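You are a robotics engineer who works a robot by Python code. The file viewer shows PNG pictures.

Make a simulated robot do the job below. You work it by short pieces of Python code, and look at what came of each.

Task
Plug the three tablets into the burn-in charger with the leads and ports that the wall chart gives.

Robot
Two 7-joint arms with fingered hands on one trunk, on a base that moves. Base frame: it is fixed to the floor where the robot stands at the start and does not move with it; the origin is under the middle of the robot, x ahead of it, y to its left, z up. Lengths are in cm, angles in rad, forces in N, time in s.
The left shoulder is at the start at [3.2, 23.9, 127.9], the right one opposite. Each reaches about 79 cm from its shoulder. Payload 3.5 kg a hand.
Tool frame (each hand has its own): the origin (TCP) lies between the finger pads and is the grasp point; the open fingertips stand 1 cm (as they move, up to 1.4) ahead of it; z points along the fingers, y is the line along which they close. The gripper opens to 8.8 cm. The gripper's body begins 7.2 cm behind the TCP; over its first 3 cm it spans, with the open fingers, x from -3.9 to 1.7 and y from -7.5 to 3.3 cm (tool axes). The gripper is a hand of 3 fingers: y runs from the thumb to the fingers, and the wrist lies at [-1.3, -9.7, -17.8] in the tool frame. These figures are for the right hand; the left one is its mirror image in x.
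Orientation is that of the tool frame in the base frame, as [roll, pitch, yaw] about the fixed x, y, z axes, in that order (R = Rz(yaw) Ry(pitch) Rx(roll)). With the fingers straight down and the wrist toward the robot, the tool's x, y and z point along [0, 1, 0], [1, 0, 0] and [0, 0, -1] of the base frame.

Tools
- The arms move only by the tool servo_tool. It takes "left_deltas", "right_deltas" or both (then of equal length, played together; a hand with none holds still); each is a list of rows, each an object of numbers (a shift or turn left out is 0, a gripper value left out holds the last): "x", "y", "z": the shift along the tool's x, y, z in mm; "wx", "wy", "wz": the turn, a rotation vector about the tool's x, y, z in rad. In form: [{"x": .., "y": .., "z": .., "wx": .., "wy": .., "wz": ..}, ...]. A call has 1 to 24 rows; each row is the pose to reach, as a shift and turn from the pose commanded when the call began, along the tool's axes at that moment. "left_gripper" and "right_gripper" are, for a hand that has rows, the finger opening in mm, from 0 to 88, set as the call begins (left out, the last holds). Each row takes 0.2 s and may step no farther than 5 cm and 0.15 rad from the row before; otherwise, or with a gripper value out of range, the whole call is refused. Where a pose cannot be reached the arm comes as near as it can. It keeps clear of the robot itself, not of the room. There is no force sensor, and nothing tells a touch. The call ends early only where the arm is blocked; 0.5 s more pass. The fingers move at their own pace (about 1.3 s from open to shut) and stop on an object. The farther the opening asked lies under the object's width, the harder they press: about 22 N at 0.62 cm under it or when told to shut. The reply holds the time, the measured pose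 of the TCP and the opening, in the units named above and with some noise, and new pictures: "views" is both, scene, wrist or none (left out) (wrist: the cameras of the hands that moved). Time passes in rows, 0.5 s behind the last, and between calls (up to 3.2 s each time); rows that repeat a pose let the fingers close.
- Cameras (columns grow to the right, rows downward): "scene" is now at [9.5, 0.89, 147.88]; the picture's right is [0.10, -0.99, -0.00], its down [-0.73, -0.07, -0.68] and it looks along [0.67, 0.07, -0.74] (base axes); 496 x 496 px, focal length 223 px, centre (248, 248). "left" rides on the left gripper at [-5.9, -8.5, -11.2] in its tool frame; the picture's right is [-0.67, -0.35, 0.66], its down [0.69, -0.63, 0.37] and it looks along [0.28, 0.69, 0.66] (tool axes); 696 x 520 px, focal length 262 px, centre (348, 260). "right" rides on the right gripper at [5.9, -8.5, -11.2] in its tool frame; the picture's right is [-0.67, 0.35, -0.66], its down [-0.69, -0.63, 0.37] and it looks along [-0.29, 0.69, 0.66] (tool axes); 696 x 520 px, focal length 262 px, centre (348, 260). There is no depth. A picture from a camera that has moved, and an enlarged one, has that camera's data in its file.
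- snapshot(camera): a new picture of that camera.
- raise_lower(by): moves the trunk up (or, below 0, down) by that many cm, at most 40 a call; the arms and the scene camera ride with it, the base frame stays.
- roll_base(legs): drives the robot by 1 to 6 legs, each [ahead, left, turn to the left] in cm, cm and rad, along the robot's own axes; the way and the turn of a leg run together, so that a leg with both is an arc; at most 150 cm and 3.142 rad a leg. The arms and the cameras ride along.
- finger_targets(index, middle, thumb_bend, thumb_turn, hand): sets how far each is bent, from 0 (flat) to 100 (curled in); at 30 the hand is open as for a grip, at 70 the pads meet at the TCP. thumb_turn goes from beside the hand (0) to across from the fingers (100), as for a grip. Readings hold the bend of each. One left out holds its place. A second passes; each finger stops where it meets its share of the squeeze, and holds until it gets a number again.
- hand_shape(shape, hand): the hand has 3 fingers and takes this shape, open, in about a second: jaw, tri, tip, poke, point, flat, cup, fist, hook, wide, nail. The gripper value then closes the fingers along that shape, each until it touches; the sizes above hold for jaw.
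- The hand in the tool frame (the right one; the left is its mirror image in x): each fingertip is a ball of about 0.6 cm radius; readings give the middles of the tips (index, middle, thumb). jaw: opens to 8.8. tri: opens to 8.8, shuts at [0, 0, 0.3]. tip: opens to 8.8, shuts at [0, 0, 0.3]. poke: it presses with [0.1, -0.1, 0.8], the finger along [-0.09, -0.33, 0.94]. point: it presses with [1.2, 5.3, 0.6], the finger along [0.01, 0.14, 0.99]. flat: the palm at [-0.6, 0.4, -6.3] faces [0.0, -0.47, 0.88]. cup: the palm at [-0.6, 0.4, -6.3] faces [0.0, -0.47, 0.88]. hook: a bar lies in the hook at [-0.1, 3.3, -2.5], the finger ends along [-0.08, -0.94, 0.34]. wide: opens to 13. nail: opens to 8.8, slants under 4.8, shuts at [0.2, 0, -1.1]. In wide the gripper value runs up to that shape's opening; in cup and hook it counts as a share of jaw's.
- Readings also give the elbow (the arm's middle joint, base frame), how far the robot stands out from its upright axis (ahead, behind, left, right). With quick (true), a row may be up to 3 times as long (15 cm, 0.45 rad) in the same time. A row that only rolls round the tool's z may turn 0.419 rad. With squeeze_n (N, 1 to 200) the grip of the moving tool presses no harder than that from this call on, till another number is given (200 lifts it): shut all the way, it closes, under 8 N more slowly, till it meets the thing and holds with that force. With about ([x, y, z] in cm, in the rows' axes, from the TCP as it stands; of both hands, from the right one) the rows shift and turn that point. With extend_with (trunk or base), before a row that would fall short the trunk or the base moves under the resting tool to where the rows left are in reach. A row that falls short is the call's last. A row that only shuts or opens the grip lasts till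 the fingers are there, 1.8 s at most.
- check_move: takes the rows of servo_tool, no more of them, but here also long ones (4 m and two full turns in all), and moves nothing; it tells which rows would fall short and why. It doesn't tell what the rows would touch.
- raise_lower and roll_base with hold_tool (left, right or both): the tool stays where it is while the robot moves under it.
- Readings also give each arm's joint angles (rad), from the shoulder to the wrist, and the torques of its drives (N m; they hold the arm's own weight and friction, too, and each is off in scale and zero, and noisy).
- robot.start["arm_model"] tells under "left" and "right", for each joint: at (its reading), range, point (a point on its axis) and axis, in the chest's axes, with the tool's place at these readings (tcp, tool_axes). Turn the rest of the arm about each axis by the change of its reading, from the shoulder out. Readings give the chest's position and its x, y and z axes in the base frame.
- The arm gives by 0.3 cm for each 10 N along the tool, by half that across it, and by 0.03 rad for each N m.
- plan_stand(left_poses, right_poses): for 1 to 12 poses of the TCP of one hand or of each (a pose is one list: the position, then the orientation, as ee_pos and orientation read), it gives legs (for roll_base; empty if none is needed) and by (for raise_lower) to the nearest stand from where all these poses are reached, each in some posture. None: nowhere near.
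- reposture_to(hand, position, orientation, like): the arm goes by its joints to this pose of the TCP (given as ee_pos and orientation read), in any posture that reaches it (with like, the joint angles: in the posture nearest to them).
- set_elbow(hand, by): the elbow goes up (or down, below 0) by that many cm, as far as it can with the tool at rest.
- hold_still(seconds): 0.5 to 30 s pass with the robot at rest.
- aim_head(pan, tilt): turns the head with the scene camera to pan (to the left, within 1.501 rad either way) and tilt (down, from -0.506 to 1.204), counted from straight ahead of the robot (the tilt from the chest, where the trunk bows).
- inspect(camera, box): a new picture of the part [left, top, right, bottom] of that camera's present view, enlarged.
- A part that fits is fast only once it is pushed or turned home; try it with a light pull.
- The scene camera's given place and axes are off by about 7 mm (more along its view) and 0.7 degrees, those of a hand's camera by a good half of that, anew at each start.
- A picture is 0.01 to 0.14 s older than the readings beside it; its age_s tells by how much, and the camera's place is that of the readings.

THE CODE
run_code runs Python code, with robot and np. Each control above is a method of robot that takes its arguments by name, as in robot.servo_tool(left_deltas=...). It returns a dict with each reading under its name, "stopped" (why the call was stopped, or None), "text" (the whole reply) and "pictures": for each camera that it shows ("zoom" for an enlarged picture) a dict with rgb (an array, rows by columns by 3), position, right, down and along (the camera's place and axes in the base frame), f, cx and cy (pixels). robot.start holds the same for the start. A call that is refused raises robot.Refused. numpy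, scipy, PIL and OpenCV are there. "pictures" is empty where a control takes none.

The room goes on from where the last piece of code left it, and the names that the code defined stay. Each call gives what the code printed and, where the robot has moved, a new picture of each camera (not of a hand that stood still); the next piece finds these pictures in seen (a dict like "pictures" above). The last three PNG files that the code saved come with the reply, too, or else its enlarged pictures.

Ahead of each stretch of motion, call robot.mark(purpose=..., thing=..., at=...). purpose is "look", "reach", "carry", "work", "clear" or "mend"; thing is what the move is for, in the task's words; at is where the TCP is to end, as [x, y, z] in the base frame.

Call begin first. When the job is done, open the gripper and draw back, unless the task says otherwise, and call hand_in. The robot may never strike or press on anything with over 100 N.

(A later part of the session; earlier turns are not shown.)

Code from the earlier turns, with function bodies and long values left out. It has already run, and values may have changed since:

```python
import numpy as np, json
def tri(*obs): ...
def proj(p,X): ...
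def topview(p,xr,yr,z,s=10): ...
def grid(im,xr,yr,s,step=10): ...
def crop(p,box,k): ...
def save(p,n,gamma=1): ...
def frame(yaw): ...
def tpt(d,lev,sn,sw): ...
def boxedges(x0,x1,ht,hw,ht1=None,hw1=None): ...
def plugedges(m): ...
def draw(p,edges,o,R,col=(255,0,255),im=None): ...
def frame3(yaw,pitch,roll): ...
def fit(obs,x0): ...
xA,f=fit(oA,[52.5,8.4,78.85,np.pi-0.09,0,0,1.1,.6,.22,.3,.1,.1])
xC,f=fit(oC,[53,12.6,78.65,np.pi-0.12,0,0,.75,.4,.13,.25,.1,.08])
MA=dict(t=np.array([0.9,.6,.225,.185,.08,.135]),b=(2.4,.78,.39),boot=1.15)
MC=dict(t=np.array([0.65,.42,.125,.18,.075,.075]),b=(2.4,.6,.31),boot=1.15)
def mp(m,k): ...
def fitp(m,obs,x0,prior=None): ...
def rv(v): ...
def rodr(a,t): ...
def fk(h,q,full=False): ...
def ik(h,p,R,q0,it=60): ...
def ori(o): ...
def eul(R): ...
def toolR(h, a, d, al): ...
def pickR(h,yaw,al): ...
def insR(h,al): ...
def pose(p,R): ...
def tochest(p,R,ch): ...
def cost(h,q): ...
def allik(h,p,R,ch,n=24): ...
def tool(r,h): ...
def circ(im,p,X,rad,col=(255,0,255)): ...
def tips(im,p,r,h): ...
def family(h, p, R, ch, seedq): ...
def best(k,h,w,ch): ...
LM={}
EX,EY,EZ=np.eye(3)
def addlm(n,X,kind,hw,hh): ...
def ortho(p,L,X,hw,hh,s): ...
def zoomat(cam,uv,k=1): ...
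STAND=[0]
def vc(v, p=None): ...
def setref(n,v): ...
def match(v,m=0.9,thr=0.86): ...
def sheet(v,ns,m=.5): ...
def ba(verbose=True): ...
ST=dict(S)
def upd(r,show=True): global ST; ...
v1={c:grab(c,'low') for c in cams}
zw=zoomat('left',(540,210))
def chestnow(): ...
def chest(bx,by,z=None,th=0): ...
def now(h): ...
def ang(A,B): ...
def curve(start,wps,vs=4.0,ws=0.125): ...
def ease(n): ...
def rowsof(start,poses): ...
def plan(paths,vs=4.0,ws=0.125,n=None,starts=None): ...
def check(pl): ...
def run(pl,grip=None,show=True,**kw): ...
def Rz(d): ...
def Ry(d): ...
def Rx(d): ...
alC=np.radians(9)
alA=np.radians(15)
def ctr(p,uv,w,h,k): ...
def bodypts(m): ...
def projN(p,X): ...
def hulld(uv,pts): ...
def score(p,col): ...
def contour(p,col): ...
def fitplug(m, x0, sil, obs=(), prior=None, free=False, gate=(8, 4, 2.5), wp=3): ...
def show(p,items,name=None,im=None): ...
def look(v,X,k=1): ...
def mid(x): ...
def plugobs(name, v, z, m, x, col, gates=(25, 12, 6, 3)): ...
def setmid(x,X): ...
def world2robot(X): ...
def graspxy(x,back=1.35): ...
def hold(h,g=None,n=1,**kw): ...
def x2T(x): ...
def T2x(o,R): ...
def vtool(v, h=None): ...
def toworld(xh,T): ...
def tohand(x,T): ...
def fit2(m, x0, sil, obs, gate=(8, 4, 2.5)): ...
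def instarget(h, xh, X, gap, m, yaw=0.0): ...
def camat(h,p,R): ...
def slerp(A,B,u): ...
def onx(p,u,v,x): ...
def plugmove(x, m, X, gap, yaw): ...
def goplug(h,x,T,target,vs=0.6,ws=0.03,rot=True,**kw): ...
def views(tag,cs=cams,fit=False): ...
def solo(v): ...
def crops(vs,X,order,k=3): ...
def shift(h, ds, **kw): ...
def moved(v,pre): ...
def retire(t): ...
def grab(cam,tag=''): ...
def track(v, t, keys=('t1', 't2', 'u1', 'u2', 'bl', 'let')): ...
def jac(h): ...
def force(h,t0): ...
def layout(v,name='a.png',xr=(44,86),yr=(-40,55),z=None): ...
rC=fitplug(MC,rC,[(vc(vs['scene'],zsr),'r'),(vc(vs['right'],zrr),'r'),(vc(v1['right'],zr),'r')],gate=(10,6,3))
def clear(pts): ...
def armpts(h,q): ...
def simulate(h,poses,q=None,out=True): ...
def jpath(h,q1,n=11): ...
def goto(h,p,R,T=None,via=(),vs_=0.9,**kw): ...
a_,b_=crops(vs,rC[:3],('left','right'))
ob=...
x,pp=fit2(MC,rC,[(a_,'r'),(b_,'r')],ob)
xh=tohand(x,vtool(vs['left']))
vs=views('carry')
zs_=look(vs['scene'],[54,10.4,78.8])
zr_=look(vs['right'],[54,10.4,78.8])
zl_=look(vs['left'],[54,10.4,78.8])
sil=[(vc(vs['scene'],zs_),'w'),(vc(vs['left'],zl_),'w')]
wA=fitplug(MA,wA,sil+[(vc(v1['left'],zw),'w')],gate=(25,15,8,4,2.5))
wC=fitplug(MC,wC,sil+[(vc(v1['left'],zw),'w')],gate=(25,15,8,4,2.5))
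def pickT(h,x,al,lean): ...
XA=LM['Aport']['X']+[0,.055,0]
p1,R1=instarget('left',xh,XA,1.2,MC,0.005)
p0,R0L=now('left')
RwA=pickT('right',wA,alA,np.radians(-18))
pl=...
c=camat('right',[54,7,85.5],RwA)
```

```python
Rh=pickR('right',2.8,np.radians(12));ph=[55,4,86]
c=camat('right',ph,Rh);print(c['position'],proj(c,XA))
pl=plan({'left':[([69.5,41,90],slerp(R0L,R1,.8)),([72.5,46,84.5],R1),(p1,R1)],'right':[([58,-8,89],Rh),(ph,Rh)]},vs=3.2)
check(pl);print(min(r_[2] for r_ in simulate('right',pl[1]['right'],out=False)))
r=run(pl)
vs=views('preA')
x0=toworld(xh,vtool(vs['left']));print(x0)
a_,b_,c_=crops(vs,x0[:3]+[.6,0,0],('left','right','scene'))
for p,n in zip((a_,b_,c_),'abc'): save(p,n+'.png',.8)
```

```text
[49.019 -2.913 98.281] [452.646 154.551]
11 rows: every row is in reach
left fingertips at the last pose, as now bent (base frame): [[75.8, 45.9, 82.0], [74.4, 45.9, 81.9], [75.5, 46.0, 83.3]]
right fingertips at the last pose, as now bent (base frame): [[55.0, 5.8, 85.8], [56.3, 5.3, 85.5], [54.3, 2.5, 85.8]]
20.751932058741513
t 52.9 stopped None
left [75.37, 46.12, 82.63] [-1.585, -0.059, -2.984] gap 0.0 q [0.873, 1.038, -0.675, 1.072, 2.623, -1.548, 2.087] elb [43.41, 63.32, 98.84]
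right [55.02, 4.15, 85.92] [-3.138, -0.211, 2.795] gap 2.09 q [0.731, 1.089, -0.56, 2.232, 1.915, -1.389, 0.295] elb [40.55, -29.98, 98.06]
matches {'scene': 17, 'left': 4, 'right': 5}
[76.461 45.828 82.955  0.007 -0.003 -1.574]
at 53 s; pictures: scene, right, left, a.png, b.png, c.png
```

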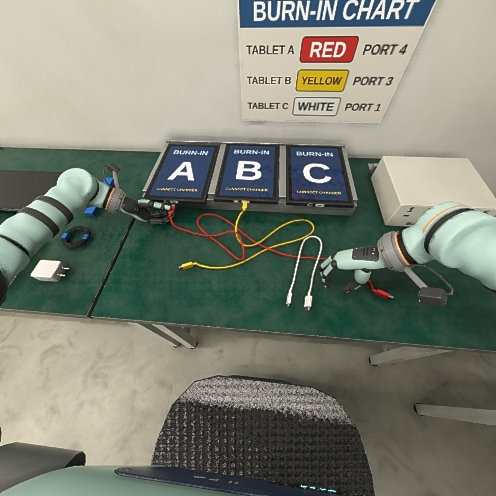

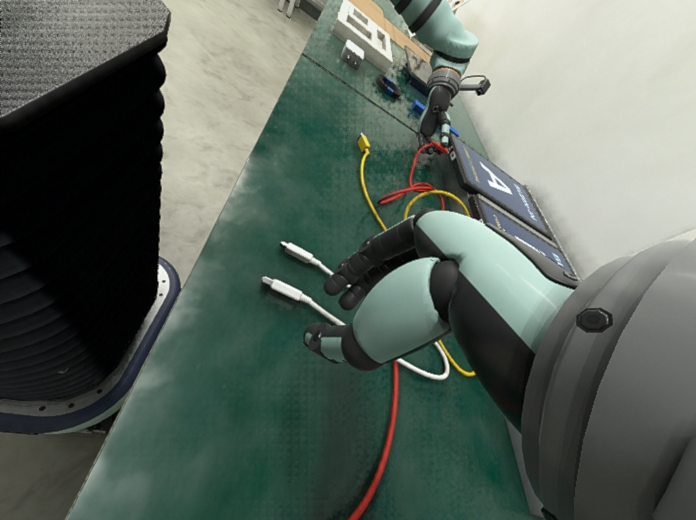

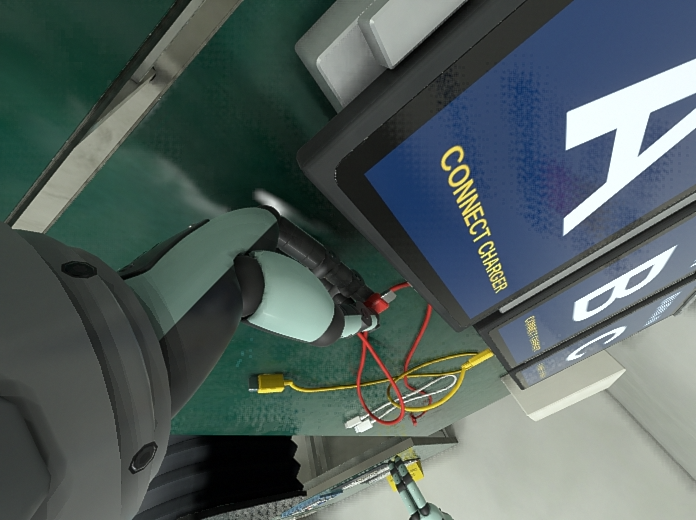

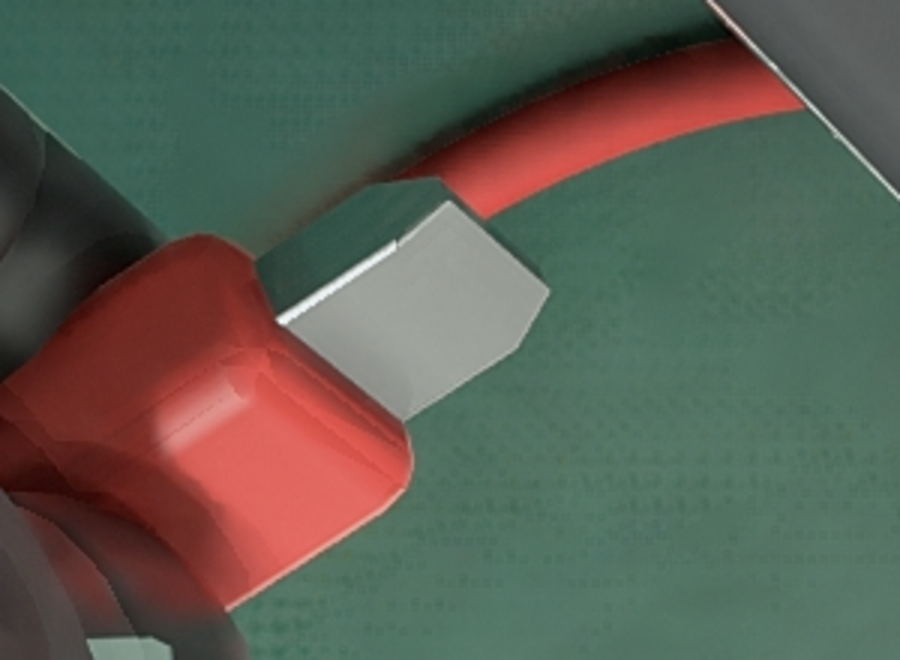

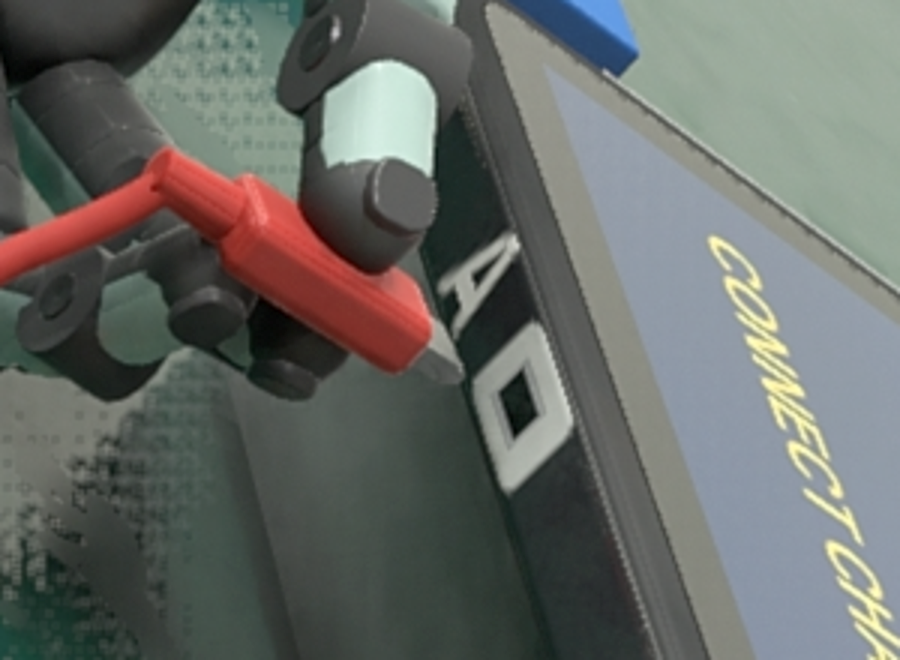

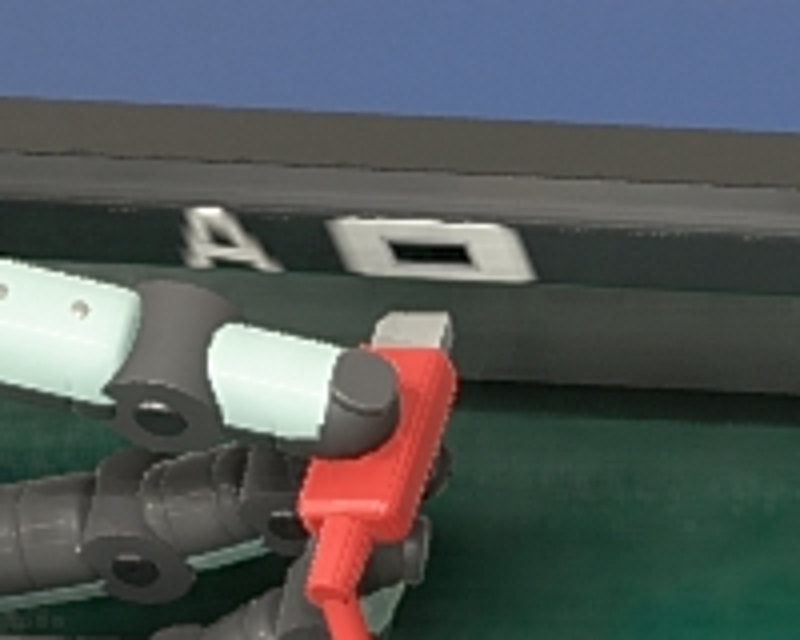

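```python
ob=[(a_,(2,-1,1),449,201),(a_,(2,-1,-1),549,291),(a_,(1,-1,-1),518,347),(a_,(1,-1,1),397,245),(a_,(2,1,1),440,178),(a_,(1,1,1),371,184),(b_,(2,-1,-1),463,376),(b_,(1,1,-1),440,384),(c_,(2,-1,1),389,312),(c_,(2,-1,-1),448,313)]
x,pp=fit2(MC,x0,[(a_,'r'),(b_,'r'),(c_,'r')],ob);print(x)
def tipof(x,m): return x[:3]+frame3(*x[3:])[:,0]*m['t'][0]
print('tip',tipof(x,MC));XS,e=tri((pp[1],519.7,403.3),(pp[2],430.3,253.3));print(XS,e,XA,onx(pp[1],519.7,403.3,XA[0]),onx(pp[2],430.3,253.3,XA[0]))
xh=tohand(x,vtool(vs['left']));print(xh)
print({n:LM[n]['X'].round(2).tolist() for n in LM if n[0] in 'A'})
save(np.hstack([show(pp[0],[(MC,x)]),show(pp[1],[(MC,x)])]),'a.png',.8);_=show(pp[2],[(MC,x)],'b.png')
```

```text
n [93, 89, 83] rms [0.73, 0.7, 0.82] pts [[0, 2], [-2, 0], [0, 0], [1, 0], [-1, 2], [0, 1], [0, 0], [0, 0], [1, 1], [0, 1]] shift [-0.024  0.007 -0.001 -0.013  0.031 -0.015]
[76.658 45.777 82.71   0.018 -0.021 -1.601]
tip [77.308 45.789 82.723]
[78.389 45.999 82.701] [0.0, 0.0] [78.427 45.974 82.644] [78.427 46.059 82.683] [78.427 46.025 82.656]
[-1.427 -0.078  0.635 -3.06  -0.137  3.095]
{'Aport': [78.43, 45.92, 82.64], 'Alet': [78.37, 47.94, 82.58], 'Abl': [79.9, 53.64, 83.39], 'Abr': [79.94, 38.41, 83.42], 'At1': [82.84, 49.34, 83.42], 'At2': [82.9, 42.67, 83.43], 'Au1': [100.12, 48.83, 83.42], 'Au2': [100.16, 43.37, 83.42]}
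at 53 s; pictures: a.png, b.png
```

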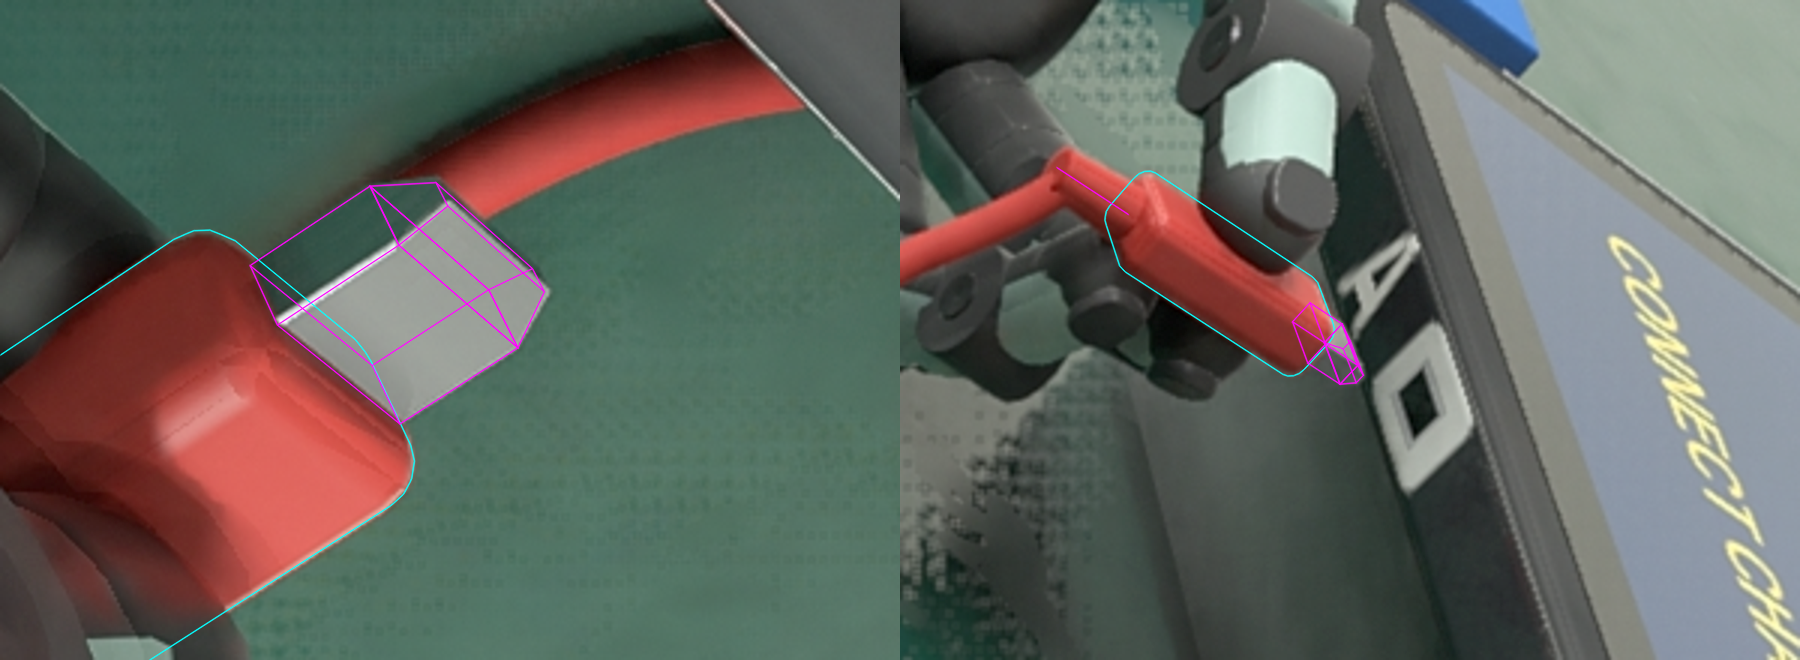

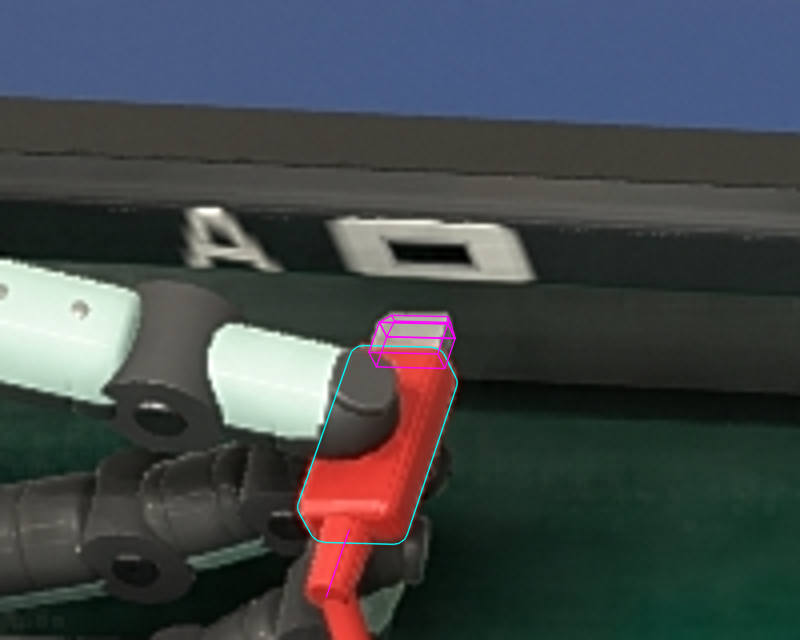

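```python
XS=np.array([78.41,46.02,82.68]);retire('A')
robot.mark(purpose='work',thing='red lead, small plug into tablet A',at=[78.6,46.4,82.5])
r=goplug('left',x,vtool(vs['left']),plugmove(x,MC,XS,0.2,0.005));t0=np.array(ST['left_joint torques']);print(t0)
vs=views('atA')
xe=T2x(*plugmove(x,MC,XS,0.2,0.005))
a_,b_,c_=crops(vs,xe[:3]+[.3,0,0],('left','right','scene'))
for p,n in zip((a_,b_,c_),'abc'): save(p,n+'.png',.8)
```

```text
tcp shift [0.908 0.256 0.015] turn [ 0.03   0.021 -0.012]
t 53.8 stopped None
left [76.32, 46.54, 82.68] [-1.62, -0.077, -3.001] gap 0.0 q [0.937, 1.011, -0.709, 0.981, 2.627, -1.621, 2.11] elb [44.91, 62.25, 98.99]
right [55.01, 4.16, 85.91] [-3.138, -0.211, 2.795] gap 2.09 q [0.731, 1.091, -0.56, 2.232, 1.913, -1.389, 0.295] elb [40.55, -29.98, 98.06]
[12.29  8.43  4.45  1.99  0.35  0.22  0.05]
matches {'scene': 10, 'left': 0, 'right': 0}
at 54 s; pictures: scene, left, a.png, b.png, c.png
```

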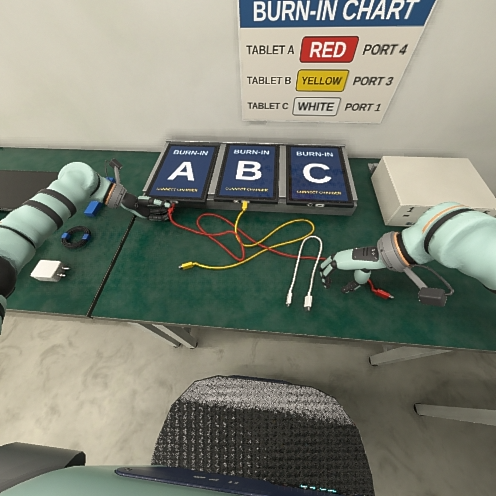

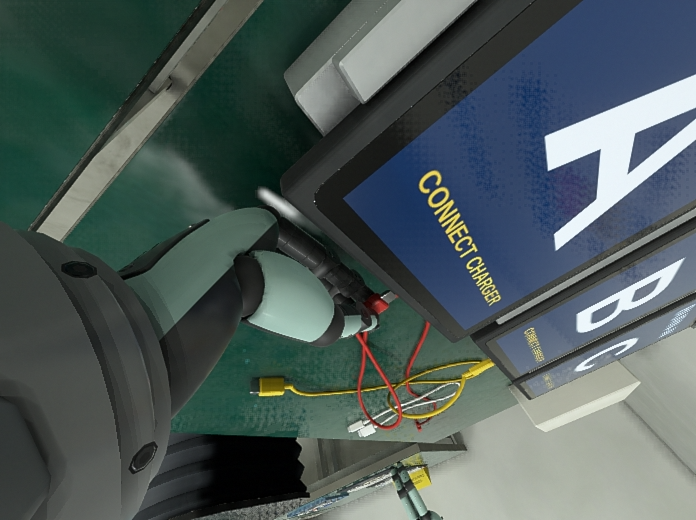

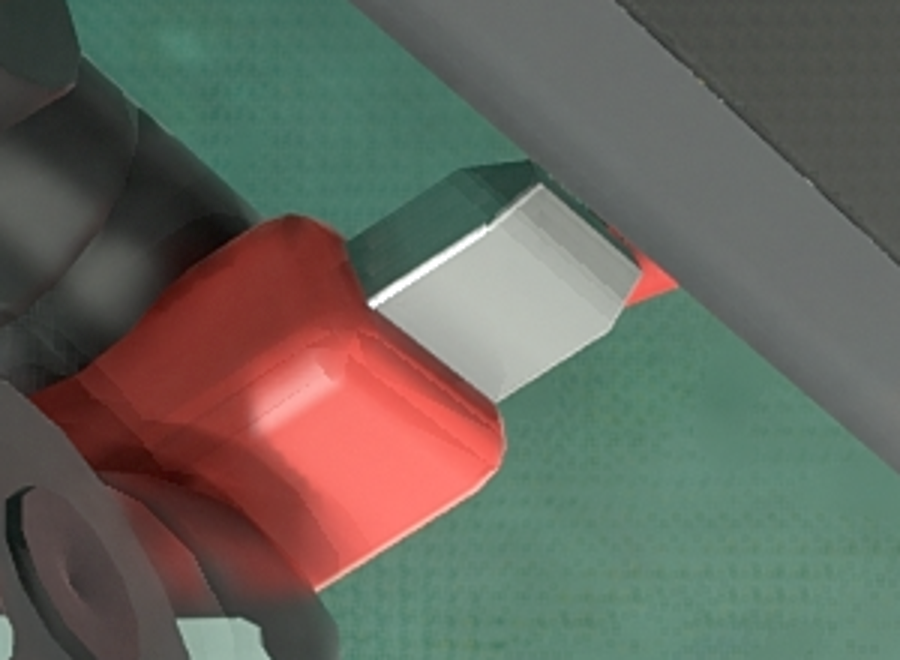

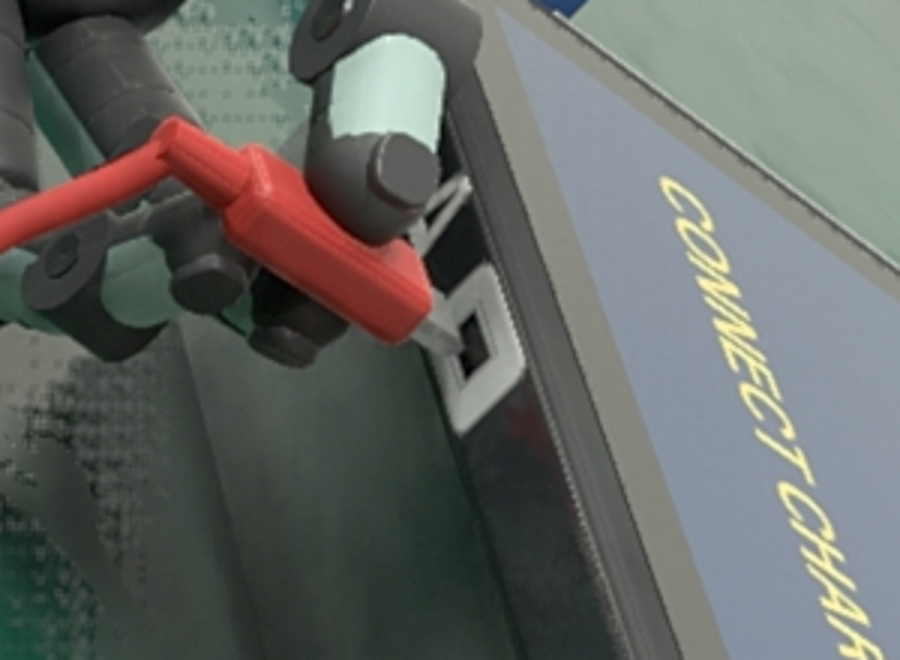

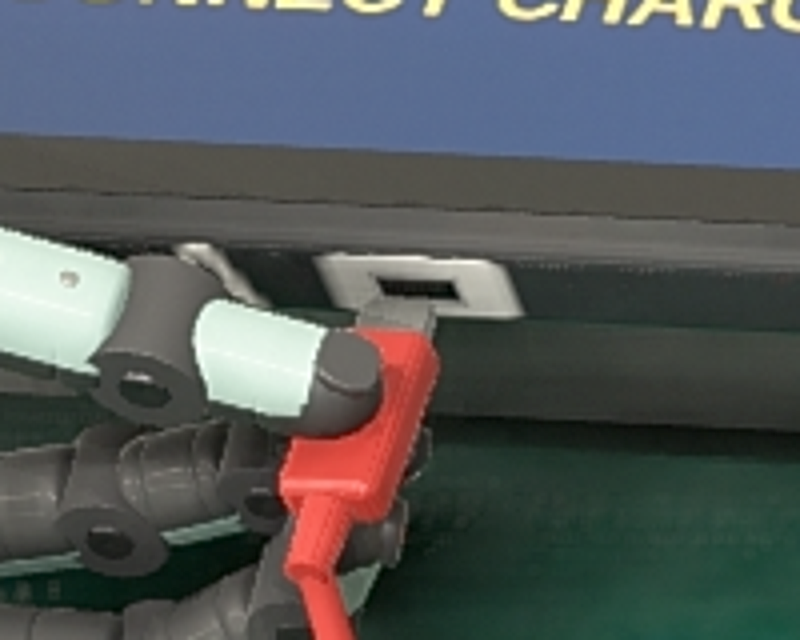

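```python
def unretire(t):
    for n in LM:
        if n[0]==t: LM[n].pop('off',None)
def reattach(p,v):
    # the same crop with the camera pose of view v
    q=vc(v);return dict(p,position=q['position'],right=q['right'],down=q['down'],along=q['along'])
unretire('A');vs=views('atA');retire('A')
a_,b_,c_=[reattach(p,vs[c]) for p,c in ((a_,'left'),(b_,'right'),(c_,'scene'))]
ob=[(a_,(2,-1,1),541,184),(a_,(2,-1,-1),642,270),(a_,(1,-1,-1),611,327),(a_,(1,-1,1),488,227),(a_,(1,1,1),463,166),(b_,(2,-1,-1),465,349),(b_,(1,1,-1),440,357),(c_,(2,-1,-1),434,302)]
x,pp=fit2(MC,xe,[(a_,'r'),(b_,'r'),(c_,'r')],ob);print(x)
print('tip',tipof(x,MC));print(tri((pp[1],471.5,345.5),(pp[2],417.7,288.5)),onx(pp[1],471.5,345.5,78.42),onx(pp[2],417.7,288.5,78.42))
print(tohand(x,vtool(vs['left'])),[v['d'][:3].round(2) for v in vs.values()])
```

```text
matches {'scene': 16, 'left': 4, 'right': 4}
n [95, 87, 82] rms [0.93, 0.78, 0.85] pts [[-1, 2], [-2, 1], [0, 1], [0, 0], [-1, 1], [-1, 0], [0, 0], [-1, 0]] shift [-0.021  0.007 -0.012 -0.001  0.045 -0.   ]
[77.56  46.132 82.626  0.006 -0.009 -1.568]
tip [78.21  46.136 82.632]
(array([78.418, 46.031, 82.676]), [0.01, 0.01]) [78.42  46.042 82.671] [78.42  46.028 82.682]
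[-1.38  -0.084  0.674 -3.049 -0.129  3.095] [array([0., 0., 0.]), array([-0.2 ,  0.08,  0.01]), array([ 0.06,  0.05, -0.01])]
at 54 s; pictures: 810_zoom.png, 811_zoom.png, 812_zoom.png
```

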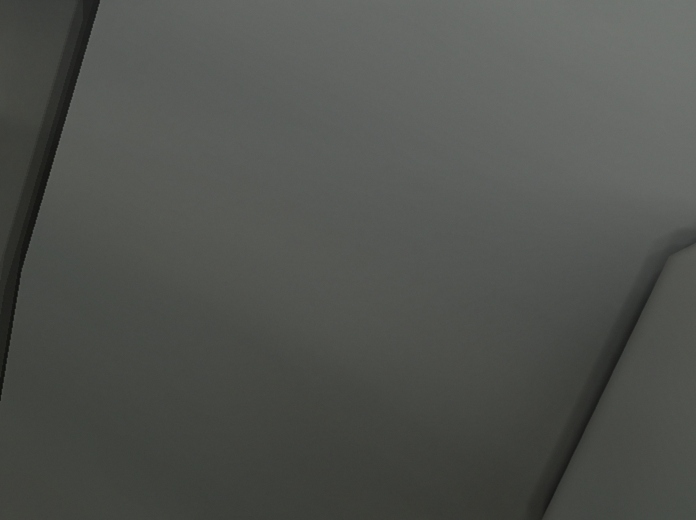

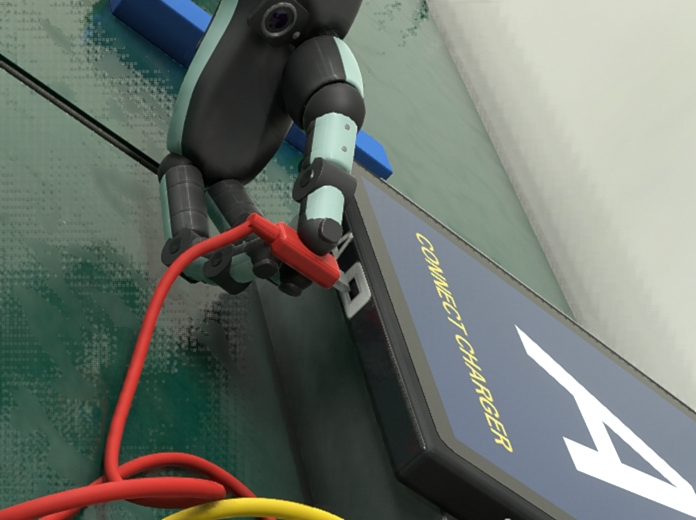

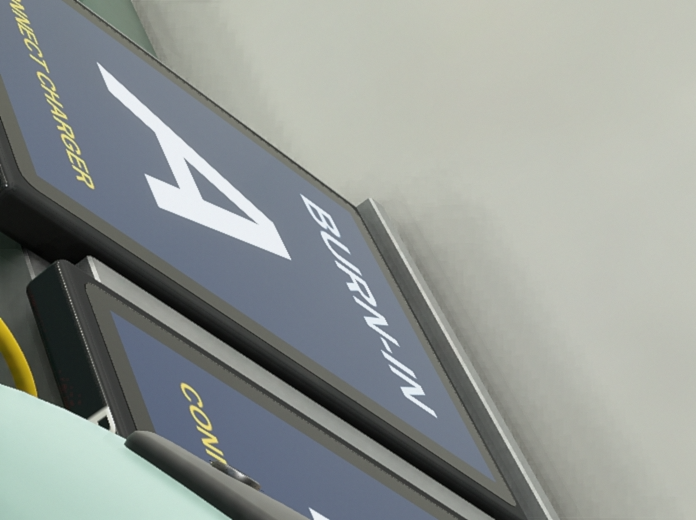

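```python
p0=now('left')[0];dy,dz=-0.10,0.05
r=shift('left',[[.05,dy,dz],[.15,dy,dz],[.35,dy,dz],[.55,dy,dz],[.75,dy,dz]])
print(now('left')[0]-p0,force('left',t0))
vs=views('inA',('right','scene'));print(track(vs['scene'],'A'))
b_,c_=crops(vs,XS-[.1,0,0],('right','scene'))
save(b_,'b.png',.8);save(zoomat('left',(380,300)),'a.png',.7);save(c_,'c.png',.8)
```

```text
t 55.1 stopped None
left [76.94, 46.42, 82.59] [-1.621, -0.078, -3.002] gap 0.0 q [0.935, 0.953, -0.613, 0.929, 2.56, -1.695, 2.15] elb [45.38, 61.59, 98.34]
right [55.07, 4.11, 85.91] [-3.138, -0.211, 2.795] gap 2.09 q [0.731, 1.089, -0.56, 2.229, 1.916, -1.389, 0.291] elb [40.37, -29.9, 97.96]
[ 0.62 -0.12 -0.09] [ 4.7 -1.3  0.2]
matches {'right': 0, 'scene': 10}
Traceback (most recent call last):
  File "code68", line 5, in <module>
    vs=views('inA',('right','scene'));print(track(vs['scene'],'A'))
                                            ~~~~~^^^^^^^^^^^^^^^^^
  File "code45", line 19, in track
    L=MOV[t+k];pc=vc(v);uv=proj(pc,L['X'])
      ~~~^^^^^
KeyError: 'Alet'
at 55 s; pictures: scene, left, 831_zoom.png, 832_zoom.png, 833_zoom.png
```

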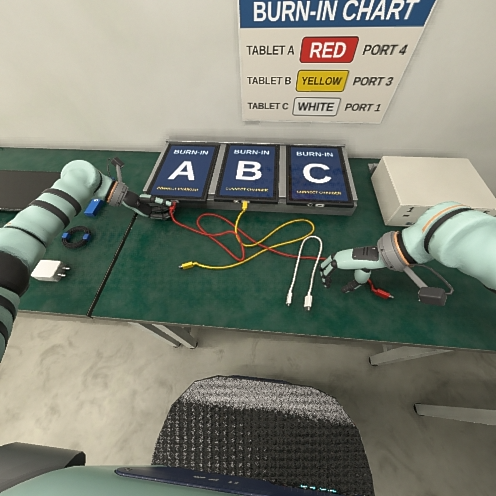

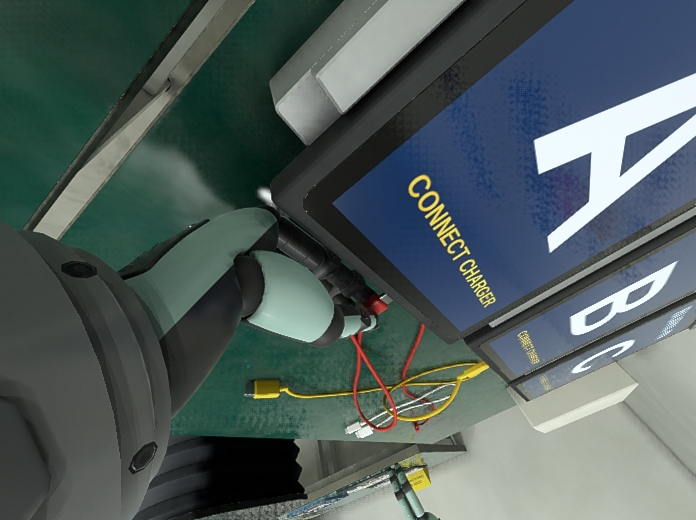

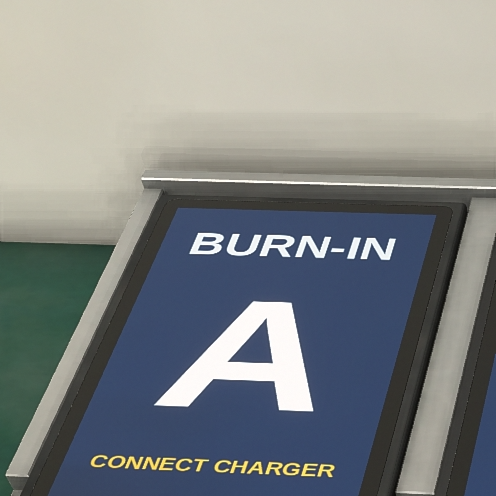

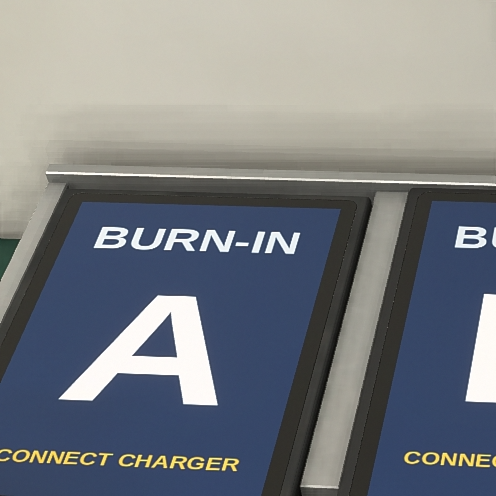

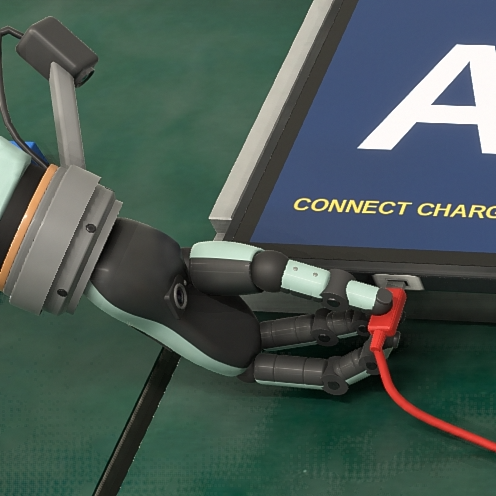

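```python
K5=('t1','t2','u1','u2','bl')
print(track(vs['scene'],'A',K5))
b_,c_=crops(vs,XS-[.1,0,0],('right','scene'))
save(np.hstack([b_['rgb'][:640],c_['rgb']]),'a.png',.8)
```

```text
(array([ 0.25 , -0.033,  0.   ]), 4)
at 55 s; pictures: a.png
```

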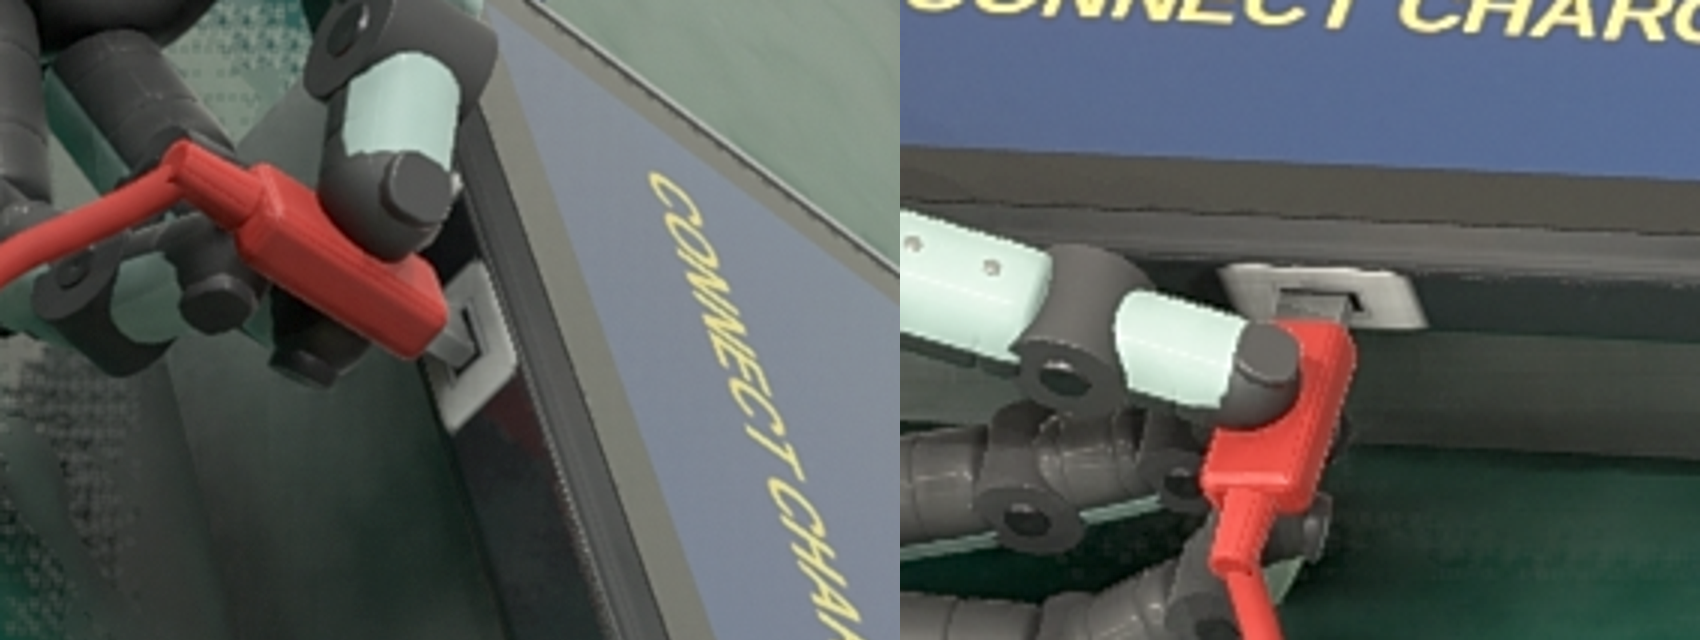

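```python
p0=now('left')[0]
r=shift('left',[[k,.005*k,0.0] for k in (.3,.65,1.0,1.3,1.55,1.75,1.95)])
print(now('left')[0]-p0,force('left',t0))
vs=views('inA2',('right','scene'));print(track(vs['scene'],'A',K5))
b_,c_=crops(vs,XS+[1.,0,0],('right','scene'));b1=b_
save(np.hstack([b_['rgb'][:640],c_['rgb']]),'a.png',.8);save(zoomat('left',(380,300)),'b.png',.6)
```

```text
t 56.9 stopped None
left [78.61, 46.48, 82.51] [-1.622, -0.077, -3.005] gap 0.0 q [1.023, 0.885, -0.628, 0.752, 2.566, -1.765, 2.117] elb [47.56, 59.44, 98.5]
right [54.96, 4.1, 85.83] [-3.138, -0.209, 2.795] gap 2.09 q [0.731, 1.089, -0.56, 2.225, 1.916, -1.389, 0.29] elb [40.72, -29.88, 97.78]
[ 1.67  0.06 -0.08] [15.2 -1.6 -0.6]
matches {'right': 0, 'scene': 10}
(array([ 1.283, -0.017,  0.   ]), 4)
at 57 s; pictures: scene, left, a.png, b.png
```

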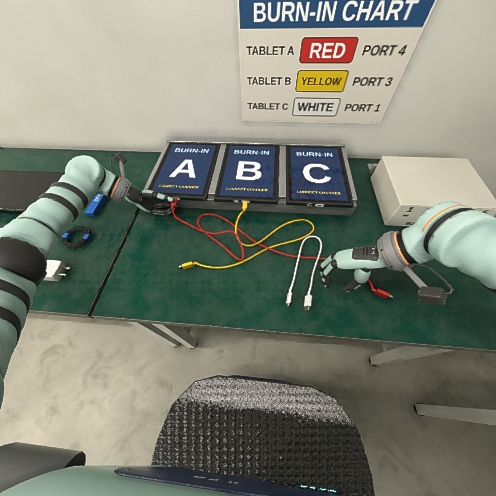

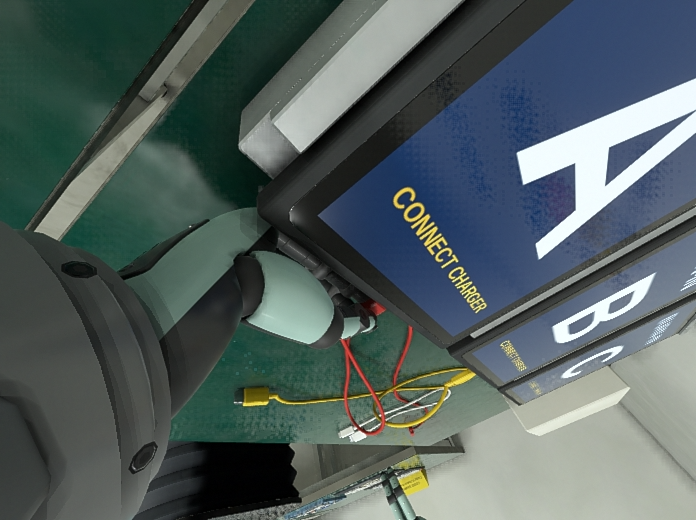

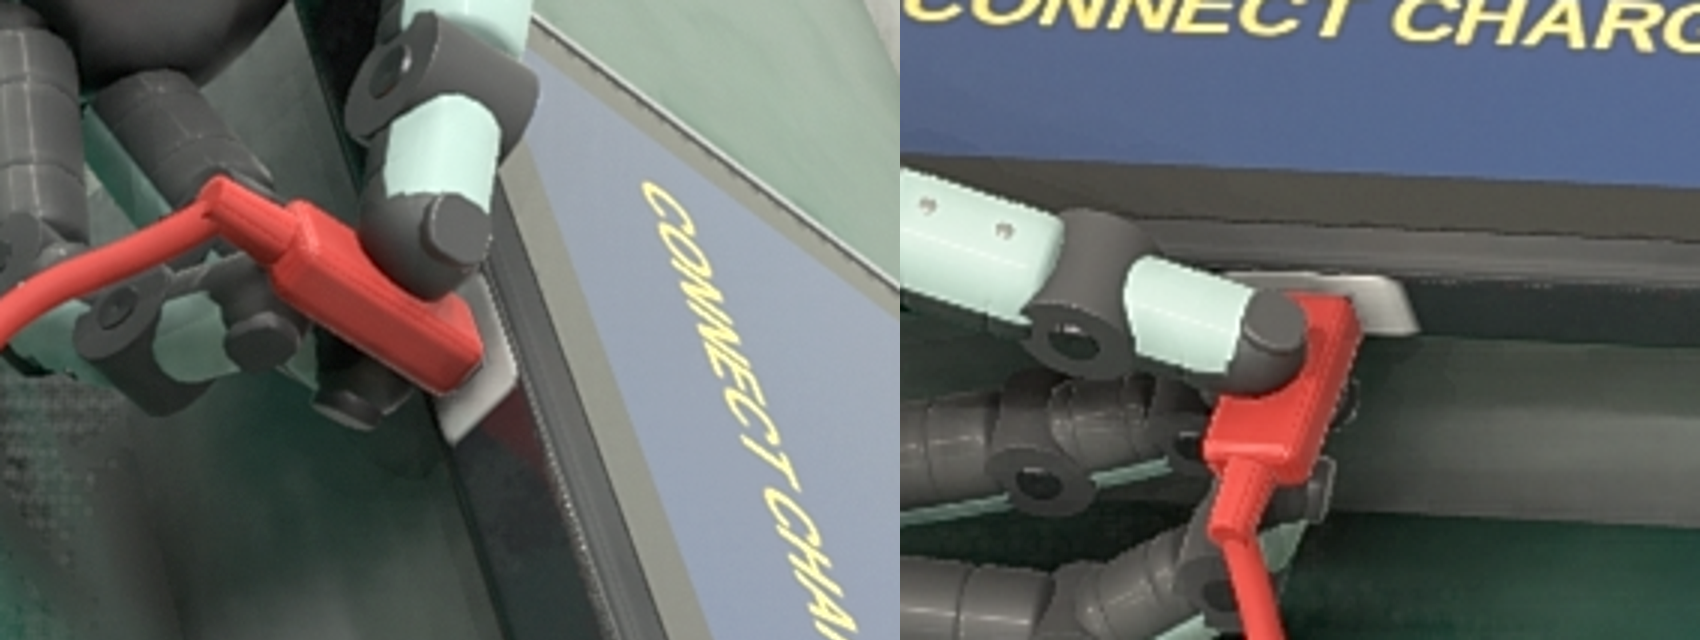

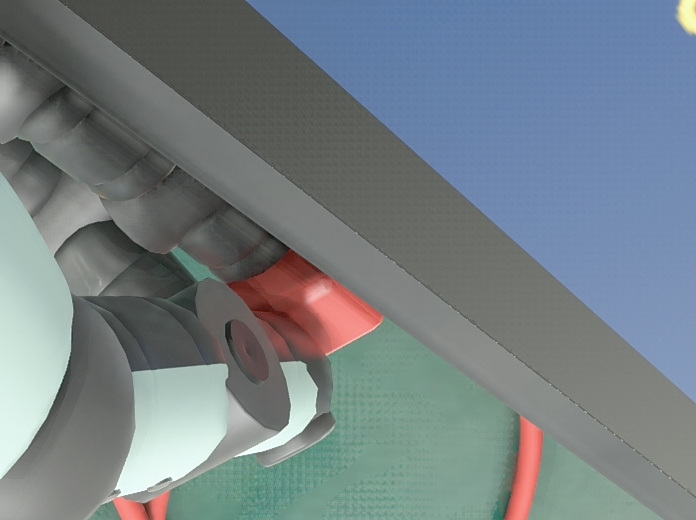

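```python
r=shift('left',[[-.3,0,0],[-.58,0,0]]);print(force('left',t0))
vs=views('inA3',('right','scene'));print(track(vs['scene'],'A',K5))
b2=crops(vs,XS+[1.,0,0],('right',))[0]
save(np.hstack([b1['rgb'],b2['rgb']]),'a.png',.8)
```

```text
t 57.5 stopped None
left [78.51, 46.43, 82.49] [-1.62, -0.076, -3.002] gap 0.0 q [1.0, 0.902, -0.623, 0.799, 2.564, -1.744, 2.126] elb [46.93, 60.06, 98.63]
right [55.05, 4.08, 85.79] [-3.137, -0.208, 2.794] gap 2.09 q [0.731, 1.089, -0.56, 2.227, 1.915, -1.389, 0.291] elb [40.72, -29.88, 97.78]
[ 2.   0.2 -0.5]
matches {'right': 0, 'scene': 10}
(array([ 1.283, -0.033,  0.   ]), 4)
at 58 s; pictures: scene, a.png
```

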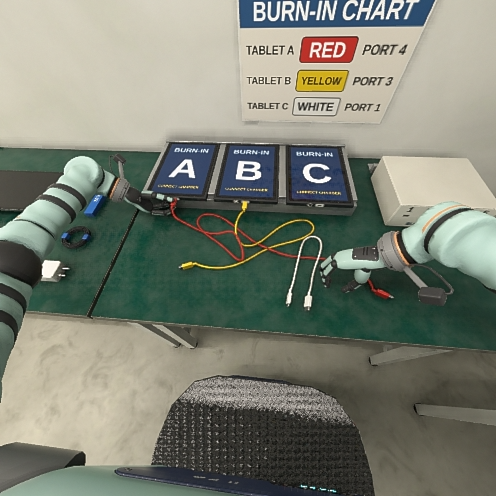

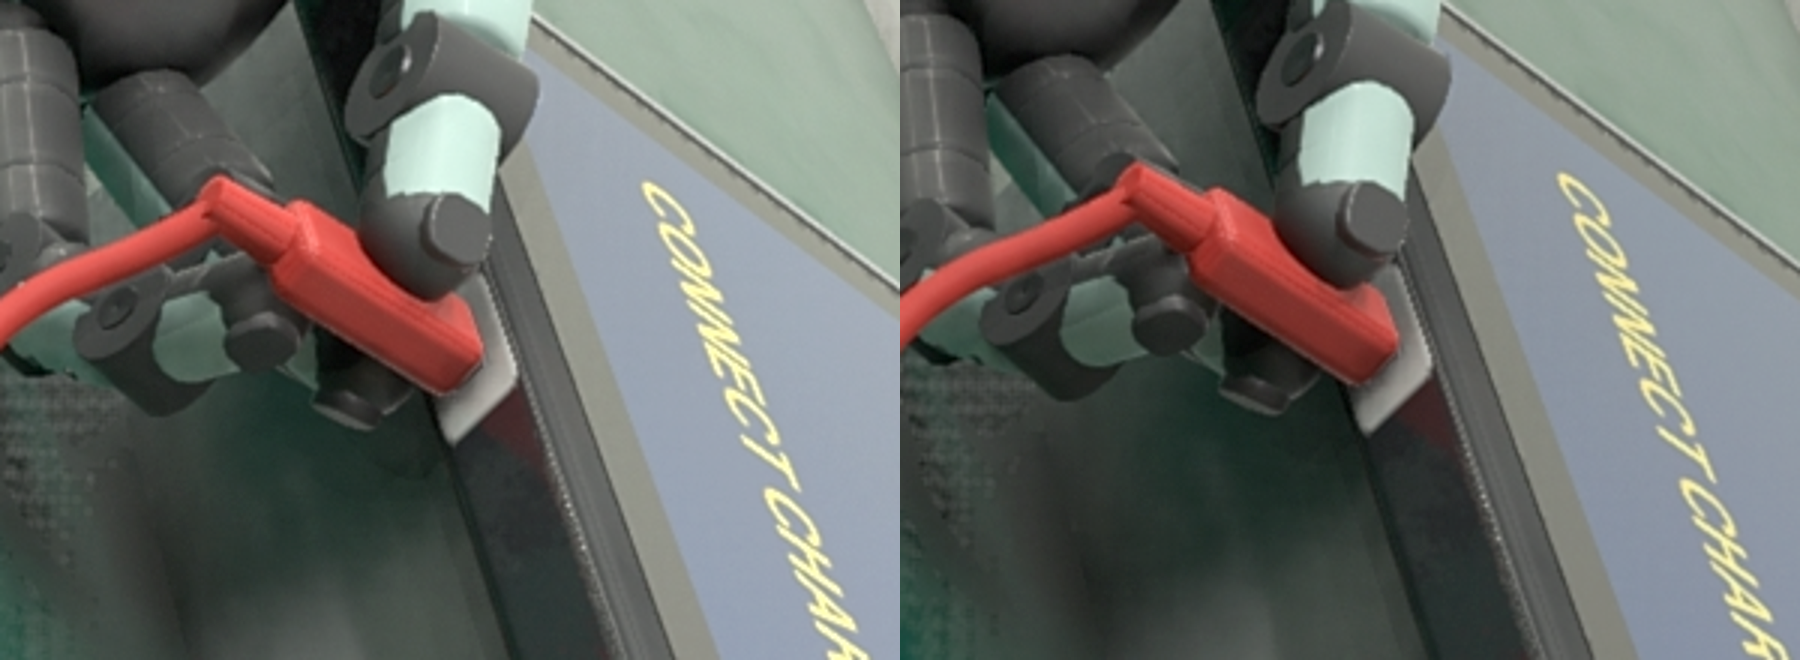

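```python
r=shift('left',[[-.24,0,0]]);print(force('left',t0))
vs=views('inA4',('right','scene'));print(track(vs['scene'],'A',K5))
b2=crops(vs,XS+[1.,0,0],('right',))[0]
save(np.hstack([b1['rgb'],b2['rgb']]),'a.png',.8)
pL,RL_=now('left');Rm=pickR('left',-1.4,np.radians(15));RwC=pickR('left',2.99,alC)
def exitL(pL,RL_): return [(pL+[-.6,3,0.1],RL_),(pL+[-5,5,5],slerp(RL_,Rm,.2)),([64,40,90],Rm),([55.5,22,85.5],RwC)]
pl=plan({'left':exitL(pL,RL_)},ws=.134);check(pl);_=simulate('left',pl[1]['left'])
```

```text
t 58.0 stopped None
left [78.24, 46.47, 82.52] [-1.62, -0.075, -2.998] gap 0.0 q [0.993, 0.909, -0.621, 0.817, 2.562, -1.735, 2.129] elb [46.88, 60.14, 98.55]
right [55.06, 4.08, 85.79] [-3.137, -0.208, 2.794] gap 2.09 q [0.73, 1.089, -0.56, 2.229, 1.915, -1.389, 0.291] elb [40.36, -30.07, 97.97]
[-3.9  0.3 -1.6]
matches {'right': 0, 'scene': 10}
(array([ 1.283, -0.033,  0.   ]), 4)
29 rows: left hand would fall short: row 14, 15 (row 14: joint 7 at its end (1 is at the shoulder); short by 1.8 cm and 3.176 rad; another posture of the arm reaches the last pose; with extend_with the robot looks for a place from which the rows are in reach)
left fingertips at the last pose, as now bent (base frame): [[54.7, 21.6, 85.3], [56.1, 21.1, 85.2], [55.4, 22.8, 85.3]]
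  [ 1.01  0.91 -0.62  0.72  2.59 -1.8   2.09] [47. 60. 99.] clear 15.1 err 0.000
  [ 0.88  1.17 -0.55  1.17  2.48 -1.73  2.  ] [ 42.  66. 102.] clear 23.0 err 0.000
  [ 0.77  1.29 -0.47  1.54  2.22 -1.58  1.86] [ 39.  68. 104.] clear 25.6 err 0.000
  [ 0.71  1.35 -0.43  1.89  1.89 -1.47  1.82] [ 37.  69. 105.] clear 27.1 err 0.000
  [ 0.71  1.34 -0.45  2.19  1.54 -1.48  1.86] [ 38.  69. 104.] clear 27.1 err 0.000
  [ 0.71  1.29 -0.49  2.36  1.33 -1.47  1.68] [ 38.  68. 103.] clear 25.9 err 0.000
  [ 0.72  1.25 -0.51  2.33  1.46 -1.29  1.17] [ 39.  68. 102.] clear 24.9 err 0.000
  [ 0.81  1.15 -0.58  2.26  1.68 -1.27  0.69] [ 41.  66. 100.] clear 22.9 err 0.000
  [ 0.92  0.98 -0.7   2.14  1.89 -1.38  0.31] [45. 62. 98.] clear 20.4 err 0.000
  [ 1.04  0.81 -0.81  2.01  2.04 -1.53  0.04] [49. 57. 97.] clear 19.1 err 0.000
  [ 1.05  0.78 -0.83  1.99  2.06 -1.55  0.01] [49. 56. 97.] clear 19.0 err 0.000
at 58 s; pictures: scene, a.png
```

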